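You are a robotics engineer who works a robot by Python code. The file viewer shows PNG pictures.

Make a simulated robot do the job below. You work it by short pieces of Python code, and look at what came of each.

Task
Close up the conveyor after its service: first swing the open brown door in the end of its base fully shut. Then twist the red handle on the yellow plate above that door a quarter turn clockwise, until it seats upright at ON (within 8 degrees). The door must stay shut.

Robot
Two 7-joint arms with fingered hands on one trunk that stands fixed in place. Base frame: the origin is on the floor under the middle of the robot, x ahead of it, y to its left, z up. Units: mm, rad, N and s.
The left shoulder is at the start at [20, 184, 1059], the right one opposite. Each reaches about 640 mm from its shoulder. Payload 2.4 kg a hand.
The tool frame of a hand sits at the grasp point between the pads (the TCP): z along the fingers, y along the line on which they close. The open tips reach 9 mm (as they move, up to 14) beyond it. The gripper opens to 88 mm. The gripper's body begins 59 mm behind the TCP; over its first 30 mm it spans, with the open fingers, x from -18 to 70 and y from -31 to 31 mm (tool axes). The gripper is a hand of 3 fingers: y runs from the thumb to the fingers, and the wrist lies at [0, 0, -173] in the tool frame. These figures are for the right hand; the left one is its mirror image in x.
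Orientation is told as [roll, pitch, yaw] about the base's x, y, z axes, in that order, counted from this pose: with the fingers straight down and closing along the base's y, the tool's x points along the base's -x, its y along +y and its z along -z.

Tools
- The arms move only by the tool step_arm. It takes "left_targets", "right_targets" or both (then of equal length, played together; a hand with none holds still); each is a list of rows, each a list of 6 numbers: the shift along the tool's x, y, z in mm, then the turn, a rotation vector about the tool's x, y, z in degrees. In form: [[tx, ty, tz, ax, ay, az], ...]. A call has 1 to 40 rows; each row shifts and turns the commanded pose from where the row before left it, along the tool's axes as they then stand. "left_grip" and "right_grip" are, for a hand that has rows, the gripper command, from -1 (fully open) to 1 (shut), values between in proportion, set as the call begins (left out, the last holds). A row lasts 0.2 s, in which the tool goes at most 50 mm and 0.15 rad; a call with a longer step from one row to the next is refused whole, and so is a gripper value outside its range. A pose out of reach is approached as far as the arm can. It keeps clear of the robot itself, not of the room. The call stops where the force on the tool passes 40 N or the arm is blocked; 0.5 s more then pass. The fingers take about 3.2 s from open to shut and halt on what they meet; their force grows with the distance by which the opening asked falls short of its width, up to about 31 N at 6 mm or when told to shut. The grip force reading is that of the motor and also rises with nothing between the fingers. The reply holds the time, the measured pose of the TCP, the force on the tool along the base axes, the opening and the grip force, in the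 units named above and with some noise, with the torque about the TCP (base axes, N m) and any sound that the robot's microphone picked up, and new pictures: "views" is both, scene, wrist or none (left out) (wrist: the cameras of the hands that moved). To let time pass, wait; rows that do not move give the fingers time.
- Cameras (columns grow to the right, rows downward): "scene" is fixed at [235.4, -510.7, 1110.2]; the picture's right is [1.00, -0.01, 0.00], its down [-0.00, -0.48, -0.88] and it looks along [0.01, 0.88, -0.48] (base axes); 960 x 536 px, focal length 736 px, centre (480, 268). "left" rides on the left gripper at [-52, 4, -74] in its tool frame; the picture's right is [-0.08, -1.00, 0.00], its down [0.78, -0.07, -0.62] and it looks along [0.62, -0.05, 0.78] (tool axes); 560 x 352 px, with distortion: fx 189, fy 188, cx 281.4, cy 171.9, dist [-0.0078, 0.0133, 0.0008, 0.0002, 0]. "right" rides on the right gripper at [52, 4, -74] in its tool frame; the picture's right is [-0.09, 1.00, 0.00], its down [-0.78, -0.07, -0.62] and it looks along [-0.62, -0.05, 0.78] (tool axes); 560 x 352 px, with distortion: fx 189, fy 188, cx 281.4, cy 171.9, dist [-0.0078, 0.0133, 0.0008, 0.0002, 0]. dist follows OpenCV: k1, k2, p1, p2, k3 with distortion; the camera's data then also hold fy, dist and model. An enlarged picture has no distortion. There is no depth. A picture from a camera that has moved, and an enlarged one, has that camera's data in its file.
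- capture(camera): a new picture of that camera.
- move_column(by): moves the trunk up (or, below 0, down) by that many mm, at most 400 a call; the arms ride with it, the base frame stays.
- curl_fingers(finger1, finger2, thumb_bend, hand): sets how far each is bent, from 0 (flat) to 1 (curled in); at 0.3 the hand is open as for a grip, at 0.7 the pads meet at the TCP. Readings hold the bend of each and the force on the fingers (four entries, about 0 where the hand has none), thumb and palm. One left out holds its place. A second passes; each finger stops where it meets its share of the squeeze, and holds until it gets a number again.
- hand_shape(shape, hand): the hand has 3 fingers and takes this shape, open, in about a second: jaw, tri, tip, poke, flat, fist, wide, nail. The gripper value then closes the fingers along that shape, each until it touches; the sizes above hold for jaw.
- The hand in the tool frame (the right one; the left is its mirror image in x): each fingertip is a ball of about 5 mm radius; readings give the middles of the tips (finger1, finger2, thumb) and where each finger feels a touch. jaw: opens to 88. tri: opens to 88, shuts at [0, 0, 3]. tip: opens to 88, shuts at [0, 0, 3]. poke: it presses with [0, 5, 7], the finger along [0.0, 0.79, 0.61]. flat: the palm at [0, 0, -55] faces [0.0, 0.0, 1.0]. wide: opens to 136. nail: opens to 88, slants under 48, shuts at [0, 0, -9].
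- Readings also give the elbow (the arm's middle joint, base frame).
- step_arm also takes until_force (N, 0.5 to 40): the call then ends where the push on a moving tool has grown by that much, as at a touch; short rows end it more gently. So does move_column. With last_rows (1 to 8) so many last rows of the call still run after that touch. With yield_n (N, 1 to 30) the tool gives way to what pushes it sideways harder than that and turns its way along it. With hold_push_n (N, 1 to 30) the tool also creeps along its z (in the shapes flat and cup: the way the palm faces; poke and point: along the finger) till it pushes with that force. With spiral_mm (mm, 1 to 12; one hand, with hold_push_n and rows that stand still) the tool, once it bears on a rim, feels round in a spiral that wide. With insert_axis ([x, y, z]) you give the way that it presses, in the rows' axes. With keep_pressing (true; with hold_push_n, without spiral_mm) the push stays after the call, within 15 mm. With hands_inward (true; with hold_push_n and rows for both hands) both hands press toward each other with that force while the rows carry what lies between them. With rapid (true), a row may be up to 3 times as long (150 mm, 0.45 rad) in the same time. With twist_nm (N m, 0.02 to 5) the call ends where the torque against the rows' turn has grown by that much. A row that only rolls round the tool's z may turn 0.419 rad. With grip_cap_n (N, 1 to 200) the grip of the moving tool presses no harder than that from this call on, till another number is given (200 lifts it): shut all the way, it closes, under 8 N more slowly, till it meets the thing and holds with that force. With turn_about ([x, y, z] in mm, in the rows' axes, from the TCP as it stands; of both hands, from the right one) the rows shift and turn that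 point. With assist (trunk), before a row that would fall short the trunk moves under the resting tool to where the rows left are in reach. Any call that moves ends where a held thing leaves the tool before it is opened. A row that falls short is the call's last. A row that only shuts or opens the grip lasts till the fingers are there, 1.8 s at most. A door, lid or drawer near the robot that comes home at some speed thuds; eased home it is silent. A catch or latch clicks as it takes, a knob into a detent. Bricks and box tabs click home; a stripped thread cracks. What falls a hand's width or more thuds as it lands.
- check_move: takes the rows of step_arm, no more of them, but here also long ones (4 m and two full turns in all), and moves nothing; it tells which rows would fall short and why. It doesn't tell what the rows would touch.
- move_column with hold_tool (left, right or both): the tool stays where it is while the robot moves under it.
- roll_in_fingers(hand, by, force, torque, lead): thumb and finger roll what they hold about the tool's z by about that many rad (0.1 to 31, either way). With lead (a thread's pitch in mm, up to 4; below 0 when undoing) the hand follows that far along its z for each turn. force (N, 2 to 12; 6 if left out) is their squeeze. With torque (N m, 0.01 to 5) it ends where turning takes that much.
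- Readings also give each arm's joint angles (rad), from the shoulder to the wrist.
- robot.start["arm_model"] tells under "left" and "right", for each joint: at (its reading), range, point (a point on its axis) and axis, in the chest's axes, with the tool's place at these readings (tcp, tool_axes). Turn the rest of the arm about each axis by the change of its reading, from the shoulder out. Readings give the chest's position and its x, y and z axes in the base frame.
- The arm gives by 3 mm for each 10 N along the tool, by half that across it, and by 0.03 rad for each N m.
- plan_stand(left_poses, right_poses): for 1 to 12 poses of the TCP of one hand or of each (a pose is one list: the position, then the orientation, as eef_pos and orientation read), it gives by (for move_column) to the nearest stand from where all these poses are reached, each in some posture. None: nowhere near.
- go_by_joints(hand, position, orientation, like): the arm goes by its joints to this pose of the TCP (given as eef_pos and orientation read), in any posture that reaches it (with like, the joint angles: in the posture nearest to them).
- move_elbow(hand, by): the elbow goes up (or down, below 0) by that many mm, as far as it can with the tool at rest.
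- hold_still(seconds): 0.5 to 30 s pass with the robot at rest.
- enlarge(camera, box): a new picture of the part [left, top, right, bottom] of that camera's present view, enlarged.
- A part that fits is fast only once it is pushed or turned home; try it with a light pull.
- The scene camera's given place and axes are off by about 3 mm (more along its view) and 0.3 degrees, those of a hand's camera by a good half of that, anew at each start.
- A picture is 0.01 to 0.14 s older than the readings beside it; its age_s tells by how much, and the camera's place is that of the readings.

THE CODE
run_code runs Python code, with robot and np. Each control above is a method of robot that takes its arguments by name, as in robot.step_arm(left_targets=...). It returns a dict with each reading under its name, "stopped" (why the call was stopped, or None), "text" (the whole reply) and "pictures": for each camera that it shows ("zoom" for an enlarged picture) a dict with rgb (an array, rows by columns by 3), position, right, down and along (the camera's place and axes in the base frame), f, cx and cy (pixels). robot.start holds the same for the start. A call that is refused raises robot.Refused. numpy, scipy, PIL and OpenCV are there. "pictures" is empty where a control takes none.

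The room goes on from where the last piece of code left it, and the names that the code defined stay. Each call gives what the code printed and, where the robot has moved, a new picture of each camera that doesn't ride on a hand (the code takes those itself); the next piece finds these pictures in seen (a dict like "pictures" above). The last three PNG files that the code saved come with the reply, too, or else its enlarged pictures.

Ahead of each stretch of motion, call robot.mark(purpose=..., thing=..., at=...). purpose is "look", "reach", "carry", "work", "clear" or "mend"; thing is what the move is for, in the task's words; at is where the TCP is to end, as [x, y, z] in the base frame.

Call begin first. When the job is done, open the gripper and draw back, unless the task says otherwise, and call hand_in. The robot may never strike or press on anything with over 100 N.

Request:
begin()

```text
The code runs in /workdir/runs/start0.
time_s: 0.0
left_eef_pos: [188.4, 267.2, 838.1]
left_orientation: [0.0, 0.002, 0.001]
left_ft_force: [0.1, 0.0, -0.8]
left_ft_torque: [0.0, 0.03, 0.0]
left_grip_width: 88.0
left_finger_force: 0.1
left_shape: jaw
left_bend: [0.3, 0.3, 0.3]
left_finger forces: [0.1, 0.0, 0.0, 0.0, 0.1, 0.0]
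left_fingertips: [[-8.1, 48.9, 3.0], [7.7, 49.4, 2.7], [0.5, -50.1, 3.3]]
left_joint angles: [2.543, 0.278, -0.37, 2.51, 0.379, 0.021, 0.733]
left_elbow: [167.5, 259.3, 1232.1]
right_eef_pos: [322.8, 40.5, 946.6]
right_orientation: [0.0, -0.001, 0.002]
right_ft_force: [0.4, -0.9, 0.2]
right_ft_torque: [0.04, 0.02, -0.01]
right_grip_width: 88.1
right_finger_force: 0.0
right_shape: jaw
right_bend: [0.3, 0.3, 0.3]
right_finger forces: [0.1, 0.1, 0.0, 0.1, 0.1, 0.1]
right_fingertips: [[8.2, 49.4, 4.0], [-8.3, 49.4, 3.2], [0.0, -49.5, 2.9]]
right_joint angles: [2.334, -0.175, 0.819, 1.431, -0.536, -1.068, -0.574]
right_elbow: [200.5, -122.3, 1208.1]
trunk travel left (down, up): [-272.0, 558.0]
chest position: [0.4, -0.1, 1058.5]
chest axes: [[1.0, -0.0002, -0.0002], [0.0002, 1.0, -0.0001], [0.0002, 0.0001, 1.0]]
at 0 s; pictures: scene
```

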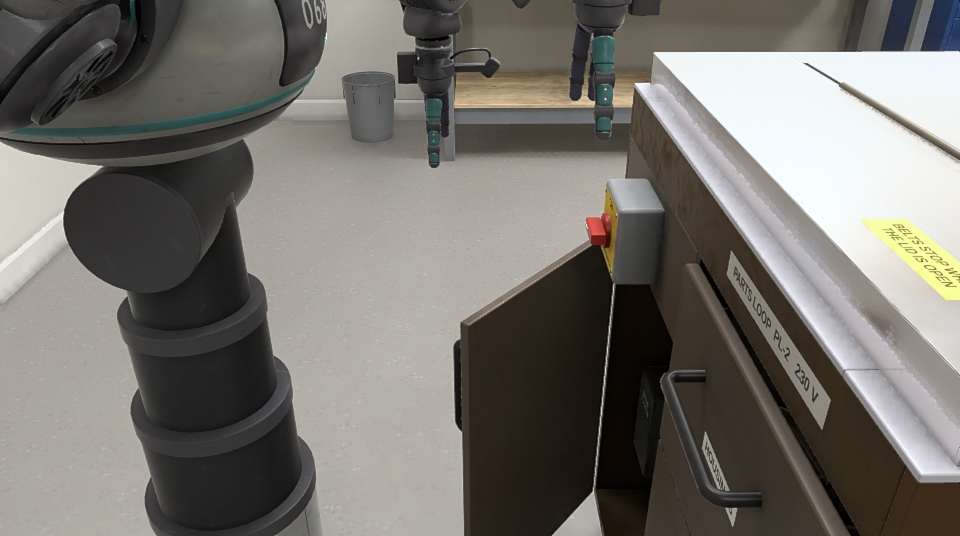

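```python
from PIL import Image
import json
print(robot.start.keys())
print(robot.start['arm_model'])
S=robot.start['pictures']['scene']
print({k:v for k,v in S.items() if k!='rgb'})
L=robot.capture(camera='left')['pictures']['left']
R=robot.capture(camera='right')['pictures']['right']
for n,p in (('L',L),('R',R)):
    print({k:v for k,v in p.items() if k!='rgb'})
    Image.fromarray(p['rgb']).resize((1120,704),Image.LANCZOS).save(n+'.png')
Image.fromarray(S['rgb']).resize((1920,1072),Image.LANCZOS).save('S.png')
```

```text
dict_keys(['stopped', 'text', 'time_s', 'left_eef_pos', 'left_orientation', 'left_ft_force', 'left_ft_torque', 'left_grip_width', 'left_finger_force', 'left_shape', 'left_bend', 'left_finger forces', 'left_fingertips', 'left_joint angles', 'left_elbow', 'right_eef_pos', 'right_orientation', 'right_ft_force', 'right_ft_torque', 'right_grip_width', 'right_finger_force', 'right_shape', 'right_bend', 'right_finger forces', 'right_fingertips', 'right_joint angles', 'right_elbow', 'trunk travel left (down, up)', 'chest position', 'chest axes', 'pictures', 'arm_model'])
{'left': {'at': [2.54329, 0.27838, -0.37088, 2.50996, 0.37821, 0.02007, 0.73269], 'range': [[-1.15192, 2.96706], [-0.40143, 2.56563], [-2.56563, 2.56563], [0.03491, 2.51327], [-2.86234, 2.86234], [-2.00713, 2.00713], [-3.00197, 3.00197]], 'point': [[19.7, 123.1, 0.2], [19.7, 184.2, 0.3], [58.6, 203.9, 57.3], [168.0, 259.0, 174.4], [190.4, 269.5, 103.2], [188.1, 267.1, -46.9], [188.0, 267.1, -101.9]], 'axis': [[0.0, -1.0, -0.0001], [-0.8264, -0.0001, 0.5631], [-0.5414, -0.2747, -0.7946], [-0.4437, 0.8962, -0.0075], [0.0153, 0.0159, 0.9998], [0.7432, -0.6691, -0.0007], [0.0019, 0.001, 1.0]], 'slides': [False, False, False, False, False, False, False], 'tcp': [187.7, 267.0, -219.9], 'tool_axes':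 [[-1.0, 0.0002, 0.0019], [0.0002, 1.0, -0.001], [-0.0019, -0.001, -1.0]]}, 'right': {'at': [2.33281, -0.17383, 0.81908, 1.43134, -0.53599, -1.06832, -0.57369], 'range': [[-1.15192, 2.96706], [-0.40143, 2.56563], [-2.56563, 2.56563], [0.03491, 2.51327], [-2.86234, 2.86234], [-2.00713, 2.00713], [-3.00197, 3.00197]], 'point': [[19.7, -123.3, 0.2], [19.7, -184.4, 0.2], [70.9, -172.0, 49.0], [200.1, -124.2, 147.7], [250.8, -70.3, 133.5], [322.2, 40.3, 61.3], [322.3, 40.3, 6.3]], 'axis': [[0.0, -1.0, -0.0001], [0.6905, 0.0001, -0.7233], [0.7124, 0.1729, 0.6802], [-0.5899, 0.6725, 0.4469], [0.4755, 0.7366, -0.4809], [0.8405, -0.5419, 0.0009], [0.0012, 0.0002, -1.0]], 'slides': [False, False, False, False, False, False, False], 'tcp': [322.4, 40.3, -111.8], 'tool_axes': [[-1.0, -0.0011, -0.0012], [-0.0011, 1.0, 0.0002], [0.0012, 0.0002, -1.0]]}}
{'position': array([ 235.4, -510.7, 1110.2]), 'right': array([ 1.    , -0.0069,  0.    ]), 'down': array([-0.0033, -0.4823, -0.876 ]), 'along': array([ 0.0061,  0.876 , -0.4823]), 'f': 736.3, 'cx': 480.0, 'cy': 268.0, 'age_s': 0.046}
{'position': array([239.7, 272.2, 912.2]), 'right': array([ 0.0851, -0.9963, -0.001 ]), 'down': array([-0.7787, -0.0671,  0.6239]), 'along': array([-0.6217, -0.0523, -0.7815]), 'f': 189.0, 'cx': 281.4, 'cy': 171.9, 'fy': 188.0, 'dist': array([-0.0078,  0.0133,  0.0008,  0.0002,  0.    ]), 'model': 'radial', 'age_s': 0.022}
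{'position': array([ 269.9,   45.5, 1020.5]), 'right': array([ 0.0828,  0.9966, -0.0012]), 'down': array([ 0.781 , -0.0641,  0.6213]), 'along': array([ 0.6191, -0.0523, -0.7836]), 'f': 189.0, 'cx': 281.4, 'cy': 171.9, 'fy': 188.0, 'dist': array([-0.0078,  0.0133,  0.0008,  0.0002,  0.    ]), 'model': 'radial', 'age_s': 0.015}
at 0 s; pictures: L.png, R.png, S.png
```

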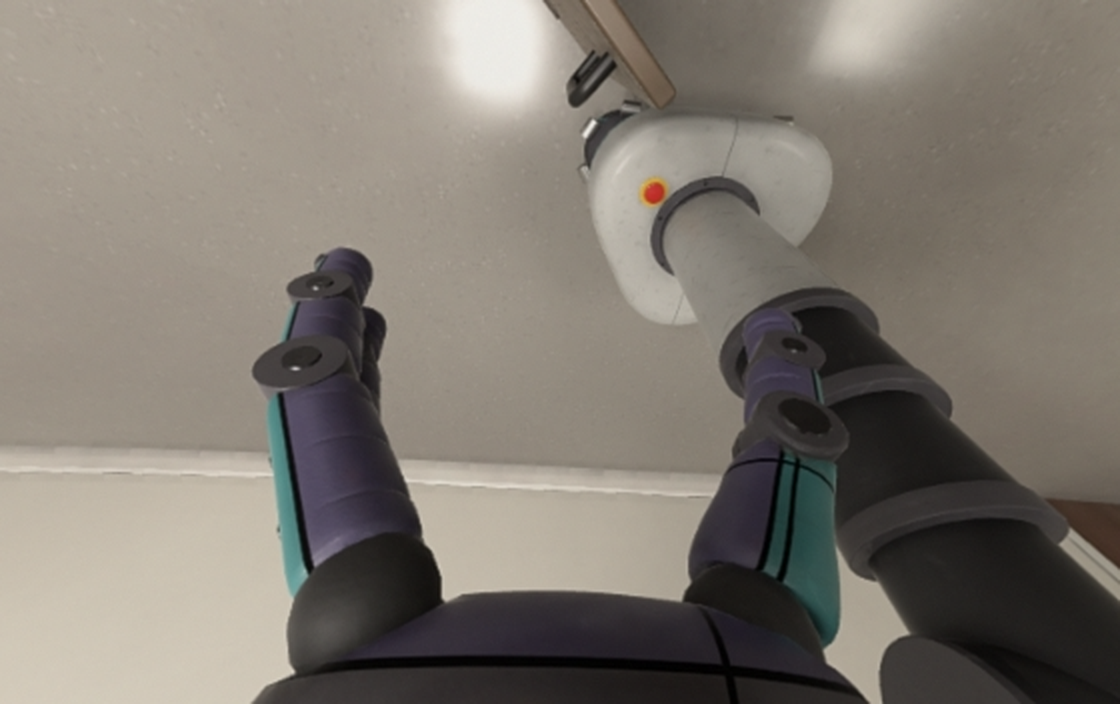

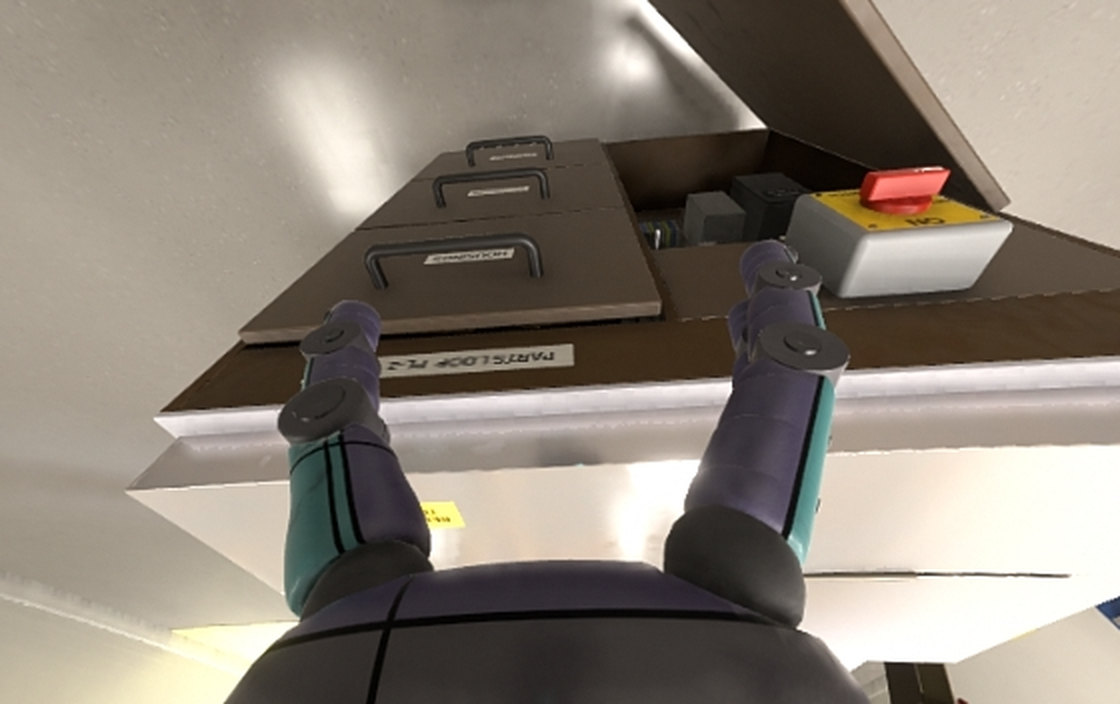

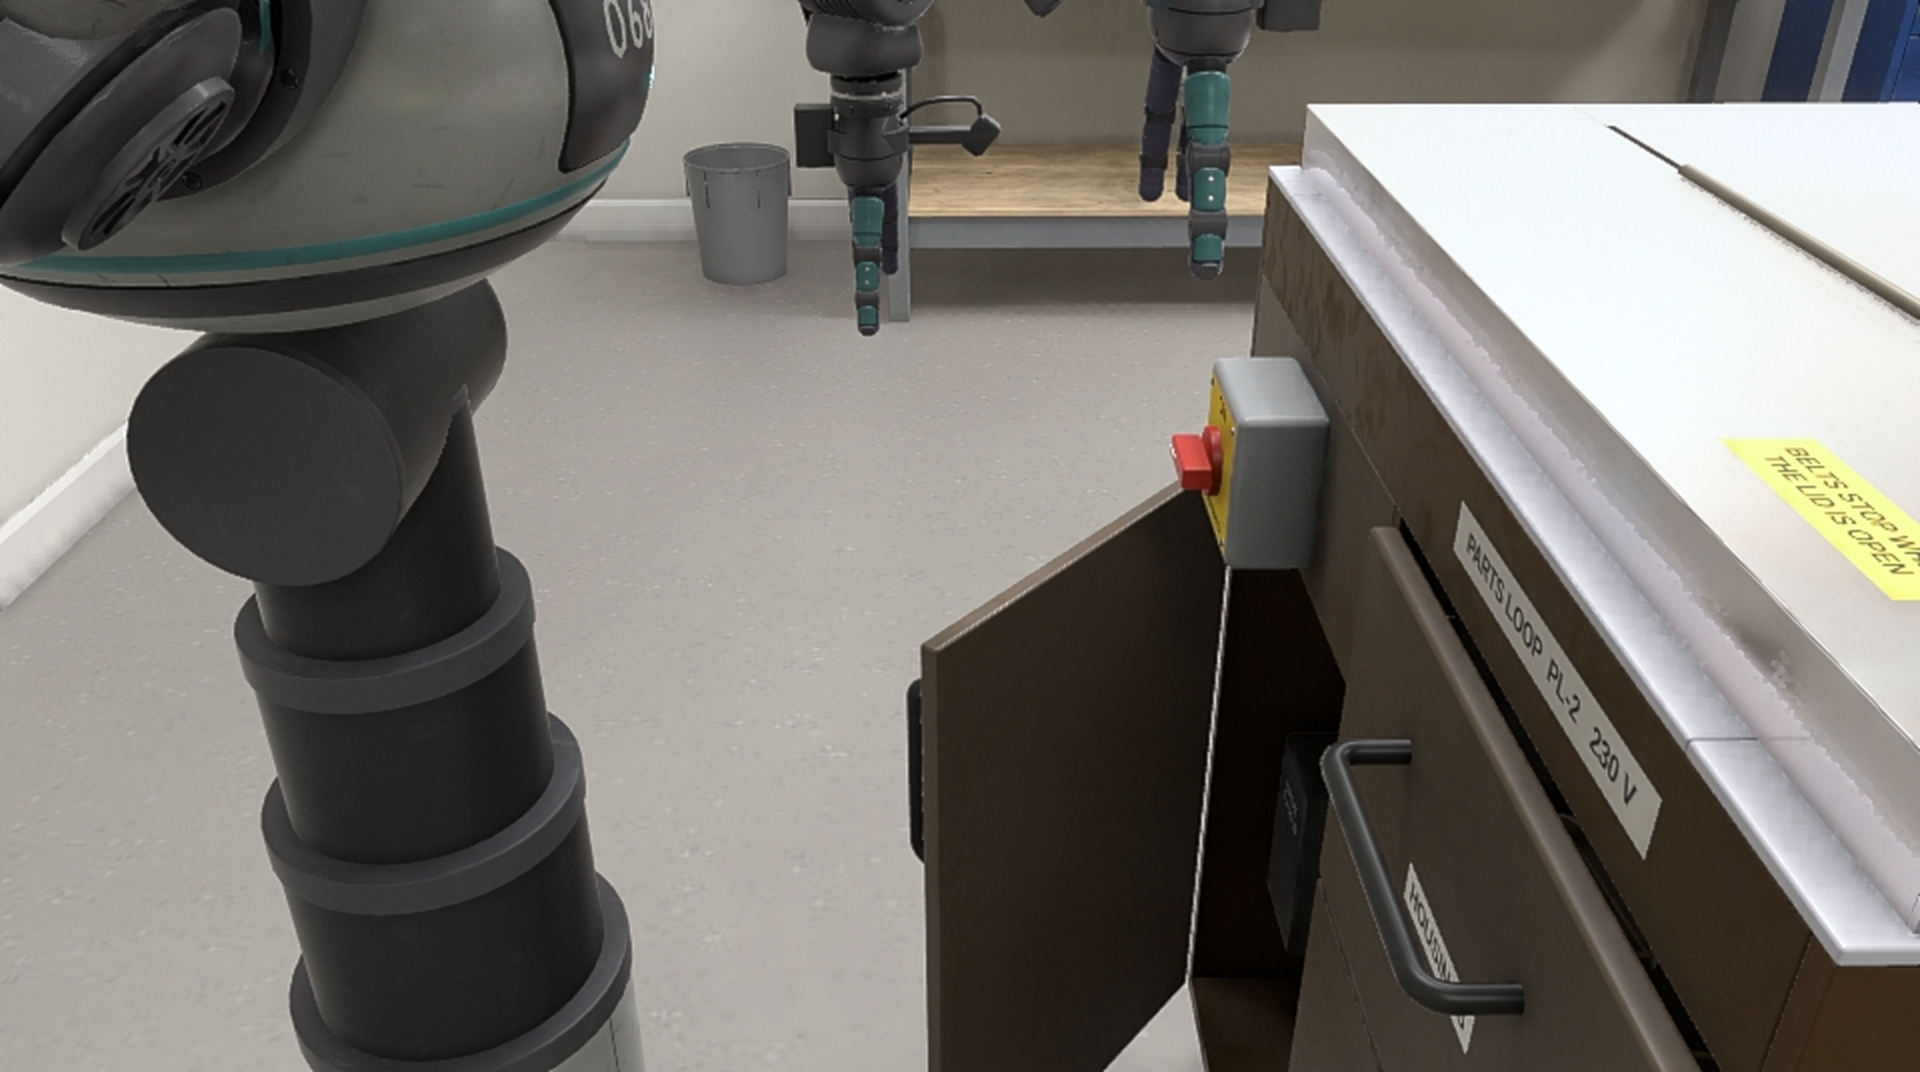

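```python
def zoom(cam,box,name):
    p=robot.enlarge(camera=cam,box=box)['pictures']['zoom']
    Image.fromarray(p['rgb']).save(name+'.png')
    print(name,p['rgb'].shape,{k:v for k,v in p.items() if k!='rgb'})
    return p
Z1=zoom('scene',[560,160,700,300],'z1')
Z2=zoom('right',[380,40,530,170],'z2')
Z3=zoom('left',[250,0,370,80],'z3')
```

```text
z1 (536, 960, 3) {'position': array([ 235.4, -510.7, 1110.2]), 'right': array([ 1.    , -0.0069,  0.    ]), 'down': array([-0.0033, -0.4823, -0.876 ]), 'along': array([ 0.0061,  0.876 , -0.4823]), 'f': 2819.1, 'cx': -94.3, 'cy': 413.5, 'age_s': 0.046}
z2 (350, 560, 3) {'position': array([ 269.9,   45.5, 1020.5]), 'right': array([ 0.0828,  0.9966, -0.0012]), 'down': array([ 0.781 , -0.0641,  0.6213]), 'along': array([ 0.6191, -0.0523, -0.7836]), 'f': 506.5, 'cx': -177.3, 'cy': 355.1, 'age_s': 0.015}
z3 (350, 560, 3) {'position': array([239.7, 272.2, 912.2]), 'right': array([ 0.0851, -0.9963, -0.001 ]), 'down': array([-0.7787, -0.0671,  0.6239]), 'along': array([-0.6217, -0.0523, -0.7815]), 'f': 826.5, 'cx': 154.8, 'cy': 754.8, 'age_s': 0.022}
at 0 s; pictures: z1.png, z2.png, z3.png
```

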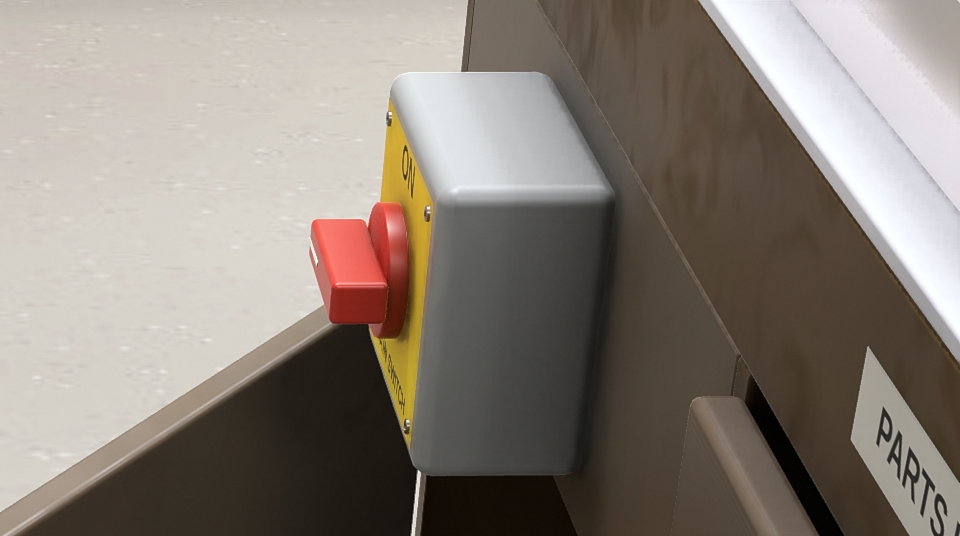

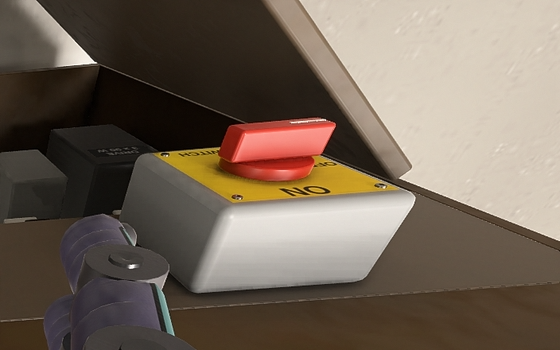

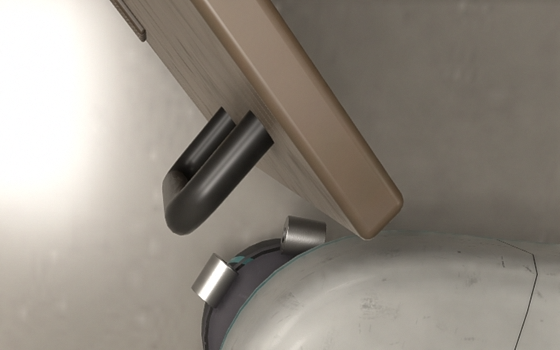

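```python
import cv2
def ray(p,u,v):
    if 'dist' in p and p.get('dist') is not None:
        K=np.array([[p['f'],0,p['cx']],[0,p['fy'],p['cy']],[0,0,1]])
        x,y=cv2.undistortPoints(np.array([[[u,v]]],float),K,np.array(p['dist']))[0,0]
    else:
        x=(u-p['cx'])/p['f'];y=(v-p['cy'])/p['f']
    d=np.array(p['along'])+x*np.array(p['right'])+y*np.array(p['down'])
    return np.array(p['position']),d/np.linalg.norm(d)
def tri(*obs):
    A=np.zeros((3,3));b=np.zeros(3);rs=[ray(*o) for o in obs]
    for o,d in rs:
        M=np.eye(3)-np.outer(d,d);A+=M;b+=M@o
    X=np.linalg.solve(A,b)
    return X.round(1),[round(float(np.linalg.norm(np.cross(X-o,d))),1) for o,d in rs]
def proj(p,X):
    d=np.array(X,float)-p['position']
    z=d@p['along'];x=d@p['right']/z;y=d@p['down']/z
    if 'dist' in p:
        k1,k2,p1,p2,k3=p['dist'];r2=x*x+y*y;s=1+k1*r2+k2*r2*r2
        x,y=x*s+2*p1*x*y+p2*(r2+2*x*x),y*s+p1*(r2+2*y*y)+2*p2*x*y
    return np.array([p['cx']+p['f']*x,p['cy']+p.get('fy',p['f'])*y])
def onplane(p,u,v,ax,val):
    o,d=ray(p,u,v);return (o+d*(val-o[ax])/d[ax]).round(1)
print('screw top right',tri((Z1,428,213),(Z2,237,197)))
print('screw top left',tri((Z1,389,119),(Z2,381,186)))
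print('screw bot right',tri((Z1,406,427),(Z2,165,155)))
print('handle top right front',tri((Z1,332,287),(Z2,243,131)))
print('handle top left front',tri((Z1,314,221),(Z2,335,124)))
print('handle top right back',tri((Z1,387,287),(Z2,232,163)))
print('door top free inner',tri((S,469,325),(Z3,403,203)))
print('door top free outer',tri((S,461,322.5),(Z3,366,238)))
Z4=zoom('scene',[420,290,540,450],'z4')
Z5=zoom('right',[290,0,520,170],'z5')
Z6=zoom('scene',[540,260,760,536],'z6')
```

```text
screw top right (array([395.1, 261.3, 752.1]), [3.3, 3.3])
screw top left (array([395.5, 337. , 750.9]), [3.1, 3.1])
screw bot right (array([394.6, 260.3, 679.3]), [3.1, 3.1])
handle top right front (array([369.7, 272. , 722.6]), [3.3, 3.3])
handle top left front (array([370.5, 321.7, 721.9]), [3.6, 3.6])
handle top right back (array([387.5, 274.3, 721.3]), [3.1, 3.1])
door top free inner (array([225.1, 203.1, 642.2]), [2.6, 2.6])
door top free outer (array([215.9, 210.8, 640.8]), [2.4, 2.4])
z4 (536, 960, 3) {'position': array([ 235.4, -510.7, 1110.2]), 'right': array([ 1.    , -0.0069,  0.    ]), 'down': array([-0.0033, -0.4823, -0.876 ]), 'along': array([ 0.0061,  0.876 , -0.4823]), 'f': 2466.7, 'cx': 480.0, 'cy': -73.7, 'age_s': 0.046}
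z5 (350, 560, 3) {'position': array([ 269.9,   45.5, 1020.5]), 'right': array([ 0.0828,  0.9966, -0.0012]), 'down': array([ 0.781 , -0.0641,  0.6213]), 'along': array([ 0.6191, -0.0523, -0.7836]), 'f': 387.2, 'cx': 31.6, 'cy': 353.8, 'age_s': 0.015}
z6 (536, 960, 3) {'position': array([ 235.4, -510.7, 1110.2]), 'right': array([ 1.    , -0.0069,  0.    ]), 'down': array([-0.0033, -0.4823, -0.876 ]), 'along': array([ 0.0061,  0.876 , -0.4823]), 'f': 1430.0, 'cx': 149.9, 'cy': 15.5, 'age_s': 0.046}
at 0 s; pictures: z4.png, z5.png, z6.png
```

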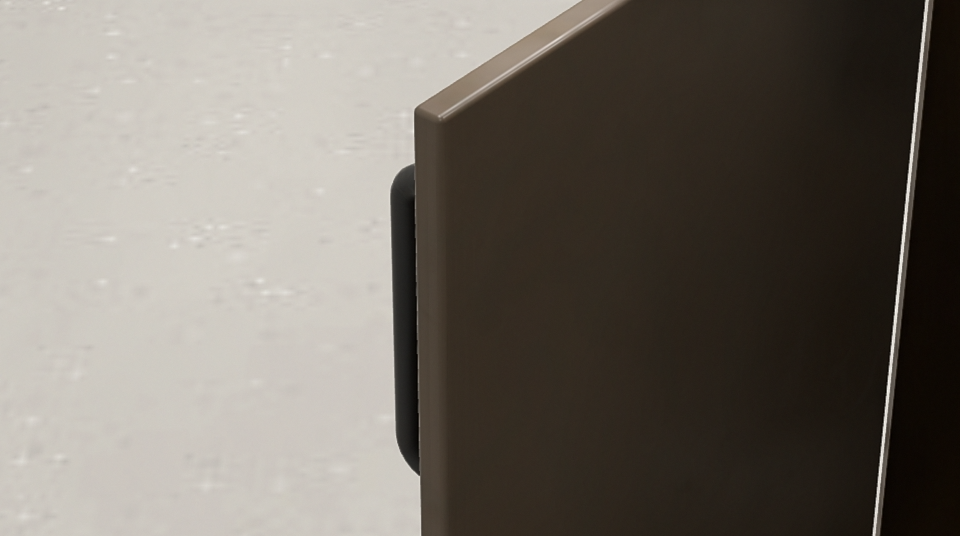

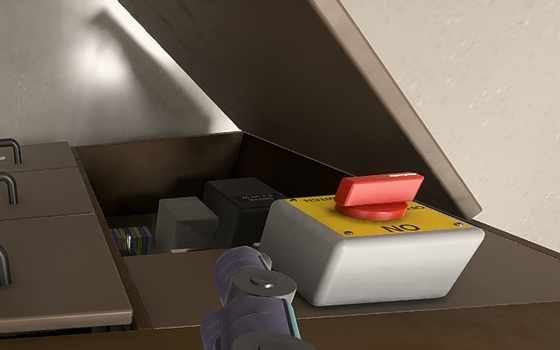

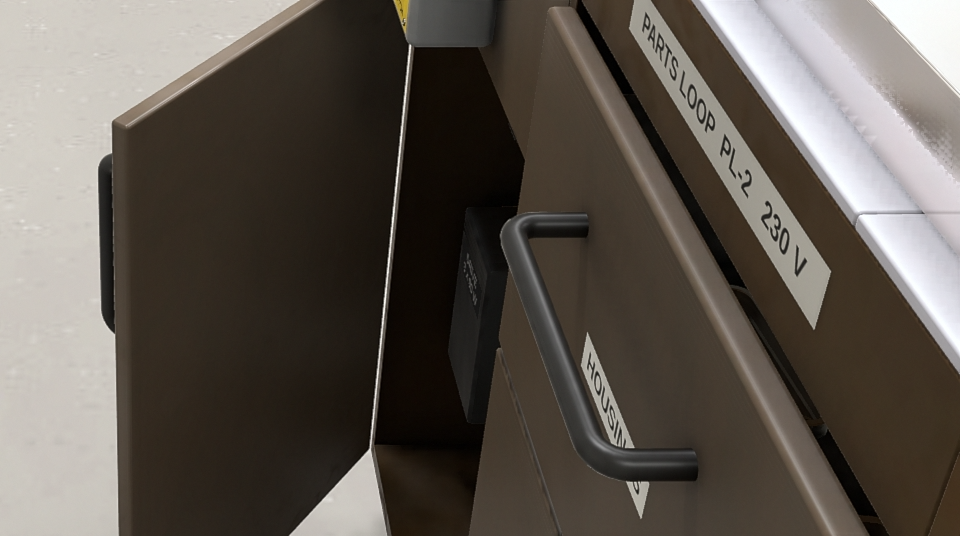

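```python
print('box back top right',tri((Z1,612,193),(Z2,196,292)))
print('drawer top left corner', tri((Z1,694,399),(Z5,132,311)))
for z in (636,641,646):
    print(z,'hinge end outer',onplane(Z2,412,166,2,z),'inner',onplane(Z2,397,178,2,z))
    print(' edge outer',onplane(Z2,299,0,2,z),'inner',onplane(Z2,264,0,2,z), onplane(Z5,340,0,2,z), onplane(Z5,310,0,2,z))
    print(' L: outer',onplane(Z3,190,0,2,z),onplane(Z3,366,239,2,z),'inner',onplane(Z3,264,0,2,z),onplane(Z3,404,203,2,z))
    print(' S: outer',onplane(Z4,415,108,2,z),onplane(Z4,583,0,2,z),onplane(Z1,325,306,2,z),'inner',onplane(Z4,440,122,2,z),onplane(Z4,627,0,2,z))
print('hinge bottom',tri((Z6,371,447),(Z5,243,131)))
print('handle top',tri((Z4,400,180),(Z3,183,220)))
for z in (590,600,610): print(onplane(Z3,261,128,2,z),onplane(Z3,183,218,2,z))
print('opening top right',onplane(Z5,122,256,0,450),onplane(Z5,122,256,2,641))
print('table edge', tri((S,635,84),(R,*proj(R,[440,500,850]))))
print('ledge corner near',tri((S,920,481),(R,76.5,209)))
Z7=zoom('left',[230,0,330,50],'z7')
Z8=zoom('scene',[600,20,760,200],'z8')
```

```text
box back top right (array([448.6, 254.5, 761.3]), [2.9, 2.9])
drawer top left corner (array([435. , 108.2, 771.3]), [2.6, 2.6])
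636 hinge end outer [430.2 473.2 636. ] inner [438.7 467.6 636. ]
 edge outer [317.  338.5 636. ] inner [315.2 316.8 636. ] [261.8 273.  636. ] [259.9 251.  636. ]
 L: outer [258.7 265.4 636. ] [212.8 209.7 636. ] inner [260.3 247.1 636. ] [222.1 201.2 636. ]
 S: outer [217.6 218.3 636. ] [279.9 292.5 636. ] [399.1 433.  636. ] inner [226.5 209.3 636. ] [296.6 292.4 636. ]
641 hinge end outer [428.1 467.6 641. ] inner [436.5 462.1 641. ]
 edge outer [316.4 334.7 641. ] inner [314.6 313.3 641. ] [261.9 270.  641. ] [260.1 248.4 641. ]
 L: outer [258.4 265.5 641. ] [213.3 210.8 641. ] inner [259.9 247.6 641. ] [222.5 202.5 641. ]
 S: outer [217.8 210.6 641. ] [279.5 284.1 641. ] [397.4 423.1 641. ] inner [226.6 201.7 641. ] [295.9 284.  641. ]
646 hinge end outer [426.  462.1 646. ] inner [434.3 456.6 646. ]
 edge outer [315.8 330.9 646. ] inner [314.  309.7 646. ] [262.  267.1 646. ] [260.2 245.7 646. ]
 L: outer [258.  265.6 646. ] [213.8 212.  646. ] inner [259.5 248.  646. ] [222.8 203.8 646. ]
 S: outer [218.  202.9 646. ] [279.  275.6 646. ] [395.6 413.1 646. ] inner [226.7 194.1 646. ] [295.3 275.5 646. ]
hinge bottom (array([445.8, 468.3, 107.6]), [4.0, 4.0])
handle top (array([208.9, 260. , 576.7]), [1.7, 1.7])
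[234.5 239.  590. ] [209.  260.6 590. ]
[234.7 240.  600. ] [210. 261. 600.]
[234.8 241.  610. ] [210.9 261.3 610. ]
opening top right [450.  125.7 636.4] [447.9 124.8 641. ]
table edge (array([442. , 450.6, 851.3]), [5.6, 5.6])
ledge corner near (array([ 448.6, -250.8,  848.5]), [0.9, 0.9])
z7 (350, 560, 3) {'position': array([239.7, 272.2, 912.2]), 'right': array([ 0.0851, -0.9963, -0.001 ]), 'down': array([-0.7787, -0.0671,  0.6239]), 'along': array([-0.6217, -0.0523, -0.7815]), 'f': 1056.8, 'cx': 287.7, 'cy': 1001.1, 'age_s': 0.022}
z8 (536, 960, 3) {'position': array([ 235.4, -510.7, 1110.2]), 'right': array([ 1.    , -0.0069,  0.    ]), 'down': array([-0.0033, -0.4823, -0.876 ]), 'along': array([ 0.0061,  0.876 , -0.4823]), 'f': 2192.6, 'cx': -115.6, 'cy': 738.5, 'age_s': 0.046}
at 0 s; pictures: z7.png, z8.png
```

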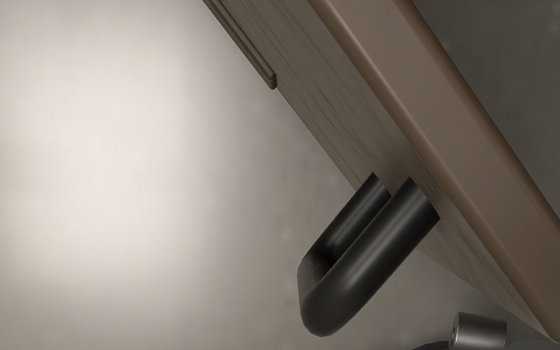

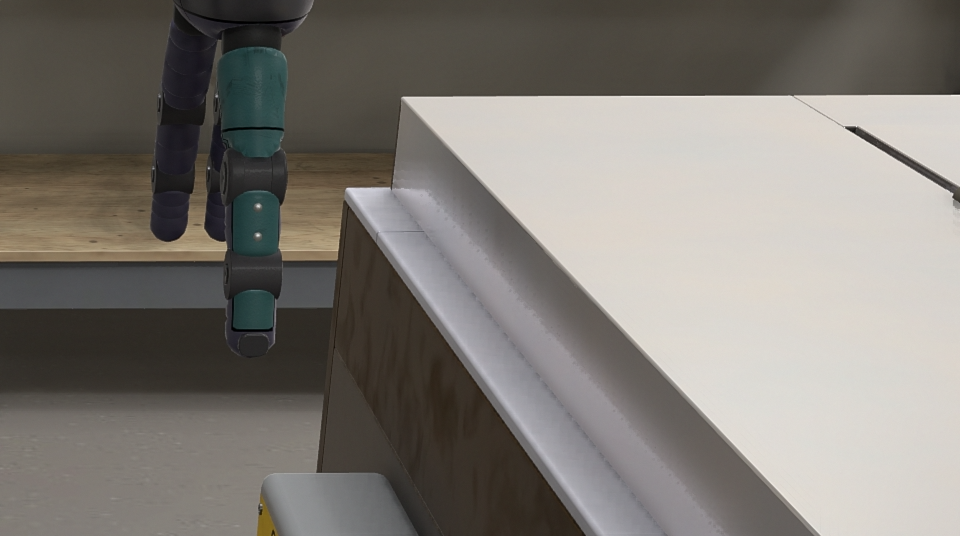

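```python
from scipy.spatial.transform import Rotation as Ro, Slerp
R0=np.diag([-1.,1,-1])
def R_of(o): return Ro.from_euler('xyz',o).as_matrix()@R0
def o_of(Rm): return Ro.from_matrix(Rm@R0.T).as_euler('xyz')
def pose(r,h='left'): return np.array(r[h+'_eef_pos'],float),R_of(r[h+'_orientation'])
def Rh(down,yaw,roll):
    # fingers point ahead, tilted 'down' deg, yawed, rolled about the tool z (0: camera on top)
    return Ro.from_euler('z',yaw,degrees=True).as_matrix()@Ro.from_euler('y',-(90-down),degrees=True).as_matrix()@R0@Ro.from_euler('z',roll,degrees=True).as_matrix()
def rows_from(p,Rm,poses):
    out=[]
    for q,Q in poses:
        out.append([*(Rm.T@(np.array(q)-p)),*Ro.from_matrix(Rm.T@Q).as_rotvec(degrees=True)])
        p,Rm=np.array(q,float),Q
    return [[float(x) for x in r] for r in out]
def seg(p,Rm,q,Q,n,ease=False):
    sl=Slerp([0,1],Ro.from_matrix([Rm,Q]));o=[]
    for i in range(1,n+1):
        t=i/n
        if ease: t=0.5*t+0.5*(3*t*t-2*t**3)
        o.append((np.array(p)+(np.array(q)-p)*t,sl(t).as_matrix()))
    return o
H=np.array([443.,466.])
def doorpt(ang,r,off,z):
    a=np.radians(ang);u=np.array([-np.sin(a),-np.cos(a)]);n=np.array([-np.cos(a),np.sin(a)])
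    return np.array([*(H+u*r+n*off),z])
for P in [(213.3,210.8),(258.4,265.5),(316.4,334.7),(428.1,467.6),(222.5,202.5),(436.5,462.1),(209,260)]:
    a=np.radians(40);d=np.array(P)-H;print(P,round(d@[-np.sin(a),-np.cos(a)],1),round(d@[-np.cos(a),np.sin(a)],1))
p0,Q0=pose(robot.start)
for d0,d1,z in [(55,25,600),(50,35,600),(45,45,610)]:
    ps=[(doorpt(40,235,45,z),Rh(d0,-25,-45))]+[(doorpt(40*(1-t),235,19,z),Rh(d0+(d1-d0)*t,-25*(1-t),-45-45*t)) for t in np.linspace(0,1,5)]+[(np.array([330,280,660]),Rh(10,0,-90)),(np.array([340,298,715]),Rh(0,0,-90)),(np.array([378,298,715]),Rh(0,0,-90)),(np.array([378,298,715]),Rh(0,0,0))]
    c=robot.check_move(left_targets=rows_from(p0,Q0,ps));print(c)
    print(robot.plan_stand(left_poses=[[*map(float,q),*map(float,o_of(Q))] for q,Q in ps])['text'])
```

```text
(213.3, 210.8) 343.1 11.9
(258.4, 265.5) 272.3 12.5
(316.4, 334.7) 182.0 12.6
(428.1, 467.6) 8.4 12.4
(222.5, 202.5) 343.6 -0.5
(436.5, 462.1) 7.2 2.5
(209, 260) 308.2 46.8
{'stopped': None, 'text': 'every row is in reach\nleft fingertips at the last pose, as now bent (base frame): [[381.0, 346.0, 723.0], [381.0, 346.0, 707.0], [380.0, 247.0, 715.0]]', 'every row is in reach': '', 'left fingertips at the last pose, as now bent (base frame)': [[381.0, 346.0, 723.0], [381.0, 346.0, 707.0], [380.0, 247.0, 715.0]], 'pictures': {}}
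solution.py:74: UserWarning: Gimbal lock detected. Setting third angle to zero since it is not possible to uniquely determine all angles.
by: -100.0
{'stopped': None, 'text': 'every row is in reach\nleft fingertips at the last pose, as now bent (base frame): [[381.0, 346.0, 723.0], [381.0, 346.0, 707.0], [381.0, 247.0, 715.0]]', 'every row is in reach': '', 'left fingertips at the last pose, as now bent (base frame)': [[381.0, 346.0, 723.0], [381.0, 346.0, 707.0], [381.0, 247.0, 715.0]], 'pictures': {}}
by: -100.0
{'stopped': None, 'text': 'every row is in reach\nleft fingertips at the last pose, as now bent (base frame): [[381.0, 346.0, 723.0], [381.0, 346.0, 707.0], [380.0, 247.0, 715.0]]', 'every row is in reach': '', 'left fingertips at the last pose, as now bent (base frame)': [[381.0, 346.0, 723.0], [381.0, 346.0, 707.0], [380.0, 247.0, 715.0]], 'pictures': {}}
by: -100.0
at 0 s; pictures: scene
```

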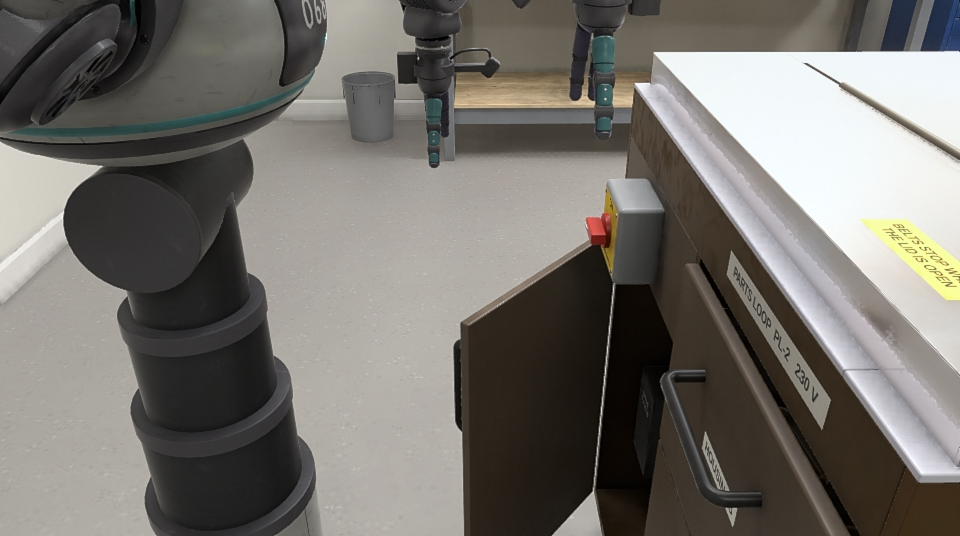

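```python
from scipy.optimize import least_squares
M=robot.start['arm_model']['left']
at=np.array(M['at']);PT=np.array(M['point']);AX=np.array(M['axis']);AX/=np.linalg.norm(AX,axis=1)[:,None];RG=np.array(M['range'])
def fk(q):
    Rm=np.eye(3);t=np.zeros(3);pts=[]
    for i in range(7):
        pts.append(Rm@PT[i]+t)
        Ri=Ro.from_rotvec(AX[i]*(q[i]-at[i])).as_matrix()
        t=t+Rm@(PT[i]-Ri@PT[i]);Rm=Rm@Ri
    return Rm@np.array(M['tcp'])+t,Rm@np.array(M['tool_axes']).T,pts
def ik(p,Q,q0,cz):
    def f(q):
        a,b,_=fk(q)
        return np.r_[(a+[0,0,cz]-p),200*Ro.from_matrix(b.T@Q).as_rotvec(),2*(q-q0)]
    s=least_squares(f,np.clip(q0,RG[:,0]+1e-4,RG[:,1]-1e-4),bounds=(RG[:,0],RG[:,1]))
    return s.x,np.linalg.norm(s.fun[:6])
np.set_printoptions(precision=2,suppress=True,linewidth=160)
for dz in (-100,-130):
    print(dz)
    z=600
    ps=[(doorpt(40,235,50,z+5),Rh(55,-25,-45))]+[(doorpt(40*(1-t),235,19,z),Rh(55+(22-55)*t,-25+15*t,-45-45*t)) for t in np.linspace(0,1,5)]+[(np.array([345,270,625]),Rh(15,0,-90)),(np.array([335,298,715]),Rh(0,0,-90)),(np.array([378,298,715]),Rh(0,0,-90)),(np.array([378,298,715]),Rh(0,0,0)),(np.array([310,298,715]),Rh(0,0,0))]
    q=at.copy();p,Q=p0+[0,0,dz],Q0
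    for a,b in ps:
        for u,v in seg(p,Q,a,b,8): q,e=ik(u,v,q,1058.5+dz)
        p,Q=a,b
        print(a,q,round(e,1),fk(q)[2][3]+[0,0,1058.5+dz],'cam',a+b@[-52,4,-74])
```

```text
-100
[253.64 318.12 605.  ] [ 1.59  1.44  0.5   1.9  -0.45  0.17  0.96] 0.2 [ 64.03 419.67 936.47] cam [257.11 360.19 685.09]
[277.39 298.19 600.  ] [ 1.52  1.3   0.56  1.87 -0.42  0.24  1.04] 0.0 [ 97.04 410.54 932.27] cam [280.85 340.27 680.09]
[309.05 271.98 600.  ] [ 1.21  1.23  0.89  1.84 -0.59  0.38  1.43] 0.0 [106.58 402.9  908.36] cam [295.62 325.98 671.42]
[344.77 251.67 600.  ] [ 1.03  1.12  1.09  1.74 -0.71  0.5   1.77] 0.0 [121.04 389.32 884.06] cam [314.07 313.33 658.75]
[383.48 237.87 600.  ] [ 0.91  0.99  1.24  1.59 -0.82  0.59  2.09] 0.0 [134.75 370.29 858.43] cam [336.74 302.62 642.65]
[424. 231. 600.] [ 0.82  0.84  1.37  1.36 -0.97  0.65  2.43] 0.0 [147.72 344.29 832.59] cam [363.98 294.38 624.01]
[345 270 625] [ 0.66  1.07  1.36  1.72 -1.01  1.06  2.39] 0.0 [100.32 381.04 846.14] cam [272.49 322.   640.29]
[335 298 715] [ 0.69  1.3   1.38  1.94 -1.22  1.2   2.45] 0.0 [ 72.73 407.6  886.66] cam [261. 350. 711.]
[378 298 715] [ 0.76  1.21  1.43  1.8  -1.15  1.08  2.46] 0.0 [ 92.1  398.97 877.81] cam [304. 350. 711.]
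[378 298 715] [ 0.87  1.2   1.3   1.81 -1.13  1.12  0.91] 0.0 [ 98.76 398.37 882.59] cam [304. 302. 767.]
[310 298 715] [ 0.76  1.33  1.22  2.   -1.25  1.29  0.89] 0.0 [ 68.4  410.79 893.95] cam [236. 302. 767.]
-130
[253.64 318.12 605.  ] [ 2.47  1.46 -0.31  2.01 -0.01  0.16  0.54] 0.0 [ 50.7  422.81 927.65] cam [257.11 360.19 685.09]
[277.39 298.19 600.  ] [ 1.86  1.37  0.31  1.99 -0.02  0.23  0.64] 0.0 [ 80.82 416.82 921.13] cam [280.85 340.27 680.09]
[309.05 271.98 600.  ] [ 1.38  1.32  0.82  1.96 -0.34  0.36  1.18] 0.0 [ 92.59 411.22 896.15] cam [295.62 325.98 671.42]
[344.77 251.67 600.  ] [ 1.14  1.21  1.06  1.88 -0.55  0.49  1.61] 0.0 [111.74 399.37 872.64] cam [314.07 313.33 658.75]
[383.48 237.87 600.  ] [ 1.    1.07  1.23  1.74 -0.69  0.59  1.95] 0.0 [129.19 382.45 847.3 ] cam [336.74 302.62 642.65]
[424. 231. 600.] [ 0.89  0.93  1.37  1.53 -0.84  0.65  2.28] 0.0 [144.17 359.81 821.04] cam [363.98 294.38 624.01]
[345 270 625] [ 0.73  1.16  1.34  1.87 -0.95  1.05  2.3 ] 0.0 [ 95.25 392.89 835.67] cam [272.49 322.   640.29]
[335 298 715] [ 0.76  1.39  1.38  2.07 -1.17  1.15  2.39] 0.0 [ 63.06 415.   876.16] cam [261. 350. 711.]
[378 298 715] [ 0.84  1.3   1.43  1.93 -1.08  1.05  2.39] 0.0 [ 83.78 407.49 865.89] cam [304. 350. 711.]
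[378 298 715] [ 0.94  1.29  1.31  1.93 -1.07  1.07  0.83] 0.0 [ 88.58 407.14 869.86] cam [304. 302. 767.]
[310 298 715] [ 0.83  1.44  1.22  2.13 -1.22  1.23  0.83] 0.0 [ 55.53 417.85 883.66] cam [236. 302. 767.]
at 0 s; pictures: none, as the robot has not moved
```

```python
def show(r,h='left'):
    for k in ['stopped','time_s',h+'_eef_pos',h+'_orientation',h+'_ft_force',h+'_ft_torque',h+'_grip_width',h+'_finger_force',h+'_finger forces',h+'_joint angles',h+'_elbow','chest position']:
        print(k,r.get(k))
    ks=[k for k in r if not(k.startswith('left_') or k.startswith('right_')) and k not in('stopped','time_s','text','pictures','chest position','chest axes','trunk travel left (down, up)')]
    for k in ks: print(k,r[k])
def save(p,n,s=2):
    im=Image.fromarray(p['rgb']);im.resize((im.width*s,im.height*s),Image.LANCZOS).save(n+'.png')
pre=doorpt(40,235,42,603);Qpre=Rh(42,-25,-60)
robot.mark(purpose='reach',thing='open brown door',at=[float(x) for x in pre])
r=robot.move_column(by=-100);show(r)
p,Q=pose(r)
ps=seg(p,Q,pre,Qpre,15,ease=True)
nrm=np.array([-np.cos(np.radians(40)),np.sin(np.radians(40)),0])
ps=[(a+nrm*14*np.sin(np.pi*(i+1)/15),b) for i,(a,b) in enumerate(ps)]
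rows=rows_from(p,Q,ps)
c=robot.check_move(left_targets=rows);print(c['text'])
if 'every row is in reach' in c and r['stopped'] is None:
    r=robot.step_arm(left_targets=rows,left_grip=0.95,views='wrist');print(r['text'])
    save(r['pictures']['left'],'L')
```

```text
stopped None
time_s 1.8
left_eef_pos [188.5, 266.4, 738.8]
left_orientation [0.0, 0.002, 0.001]
left_ft_force [-0.9, 0.5, 0.5]
left_ft_torque [0.01, 0.0, -0.02]
left_grip_width 88.0
left_finger_force 0.1
left_finger forces [0.0, 0.0, 0.0, 0.0, 0.0, 0.1]
left_joint angles [2.546, 0.276, -0.372, 2.51, 0.407, 0.016, 0.705]
left_elbow [165.1, 257.1, 1133.6]
chest position [0.9, 0.6, 958.0]
every row is in reach
left fingertips at the last pose, as now bent (base frame): [[251.0, 352.0, 572.0], [241.0, 342.0, 566.0], [277.0, 278.0, 633.0]]
time_s: 5.2
left_eef_pos: [260.8, 312.9, 603.4]
left_orientation: [-0.766, -0.383, 0.763]
left_ft_force: [0.1, 0.1, 0.4]
left_ft_torque: [-0.02, 0.0, 0.0]
left_grip_width: 3.9
left_finger_force: 7.6
left_shape: jaw
left_bend: [0.68, 0.68, 0.67]
left_finger forces: [0.1, 0.0, 0.1, 0.0, 0.0, 0.0]
left_fingertips: [[-8.7, 6.6, 4.3], [8.1, 7.0, 4.6], [-0.5, -10.3, 2.7]]
left_joint angles: [2.953, 1.719, -0.836, 1.81, -1.576, 0.204, 2.142]
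left_elbow: [26.8, 418.3, 902.3]
right_eef_pos: [323.1, 40.2, 845.9]
right_orientation: [0.0, -0.001, 0.002]
right_ft_force: [-0.2, 0.9, 0.1]
right_ft_torque: [0.01, -0.04, 0.0]
right_grip_width: 88.1
right_finger_force: 0.0
right_shape: jaw
right_bend: [0.3, 0.3, 0.3]
right_finger forces: [0.1, 0.0, 0.0, 0.0, 0.1, 0.1]
right_fingertips: [[8.2, 49.4, 4.0], [-8.3, 49.4, 3.2], [0.0, -49.5, 2.9]]
right_joint angles: [2.334, -0.175, 0.817, 1.429, -0.534, -1.068, -0.576]
right_elbow: [200.6, -124.4, 1103.7]
left joints allow a turn about the tool's z of: [6.283, -0.873]
trunk travel left (down, up): [-172.0, 658.0]
chest position: [0.8, 0.6, 958.0]
chest axes: [[1.0, 0.0, -0.0002], [0.0, 1.0, -0.0002], [0.0002, 0.0002, 1.0]]
at 5 s; pictures: scene, L.png
```

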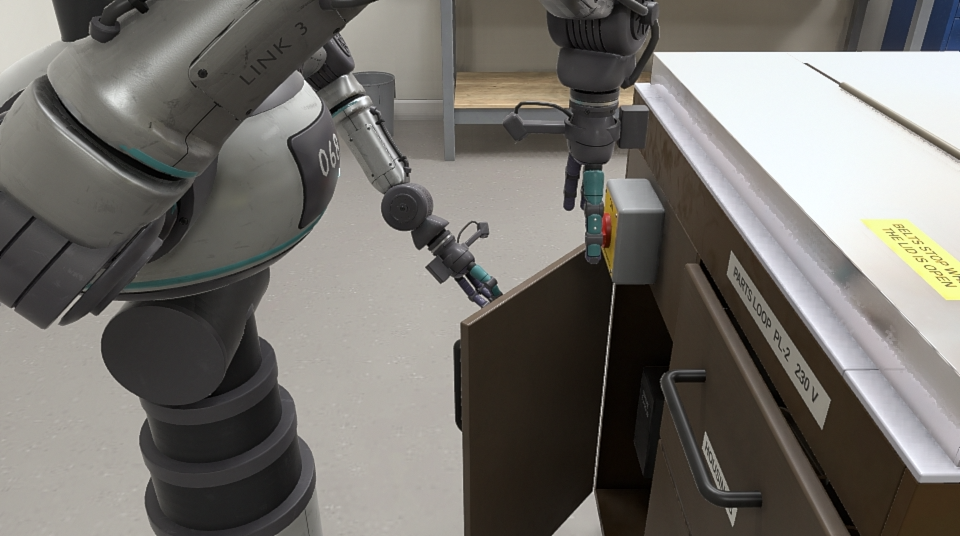

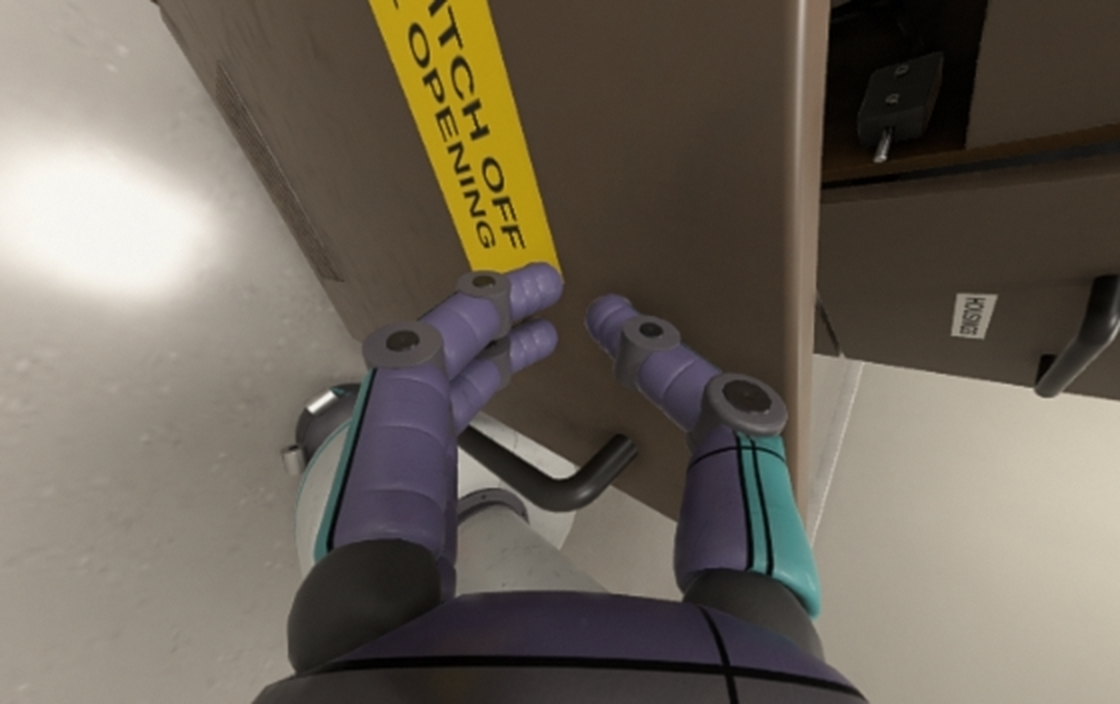

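```python
L1=r['pictures']['left']
p,Q=pose(r)
Qend=Rh(24,-10,-80)
sl=Slerp([0,1],Ro.from_matrix([Qpre,Qend]))
ps=[(doorpt(40,235,34,602),Qpre),(doorpt(40,235,26,601),Qpre),(doorpt(40,235,20,600),Qpre)]
n=17
for i in range(1,n+1):
    t=i/n;t=0.5*t+0.5*(3*t*t-2*t**3)
    ps.append((doorpt(40-35*t,235,20,600),sl(t).as_matrix()))
push=ps
more=[(doorpt(-1,235,20,600),Qend),(np.array([345,270,630]),Rh(15,0,-90)),(np.array([335,298,715]),Rh(0,0,-90)),(np.array([378,298,715]),Rh(0,0,-90)),(np.array([378,298,715]),Rh(0,0,0))]
print(robot.check_move(left_targets=rows_from(p,Q,push+more))['text'])
print(np.array(rows_from(p,Q,push)))
```

```text
left hand would fall short: row 16, 17, 18, 19, 20, 21, 22 (row 16: joint 1, 2 at its end (1 is at the shoulder); short by 11.0 mm and 0.035 rad; another posture of the arm reaches the last pose; with assist the robot looks for a place from which the rows are in reach)
left fingertips at the last pose, as now bent (base frame): [[381.0, 306.0, 722.0], [381.0, 306.0, 706.0], [380.0, 289.0, 714.0]]
[[ 0.35 -4.23  5.97 -0.06 -0.01 -0.2 ]
 [-0.42 -4.87  6.41  0.    0.    0.  ]
 [-0.22 -3.49  4.98  0.    0.    0.  ]
 [-0.15 -3.53  3.48  0.43 -0.62 -0.96]
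 [-0.21 -4.4   4.47  0.55 -0.79 -1.22]
 [-0.26 -5.09  5.39  0.65 -0.94 -1.44]
 [-0.31 -5.61  6.23  0.73 -1.06 -1.63]
 [-0.36 -5.96  6.97  0.8  -1.16 -1.78]
 [-0.41 -6.16  7.61  0.86 -1.23 -1.9 ]
 [-0.45 -6.2   8.13  0.9  -1.29 -1.99]
 [-0.5  -6.12  8.52  0.92 -1.32 -2.04]
 [-0.54 -5.91  8.76  0.93 -1.33 -2.05]
 [-0.57 -5.62  8.85  0.92 -1.32 -2.04]
 [-0.6  -5.24  8.77  0.9  -1.29 -1.99]
 [-0.61 -4.8   8.52  0.86 -1.23 -1.9 ]
 [-0.61 -4.3   8.08  0.8  -1.16 -1.78]
 [-0.59 -3.78  7.47  0.73 -1.06 -1.63]
 [-0.55 -3.22  6.66  0.65 -0.94 -1.44]
 [-0.48 -2.63  5.68  0.55 -0.79 -1.22]
 [-0.39 -2.02  4.51  0.43 -0.62 -0.96]]
at 5 s; pictures: scene
```

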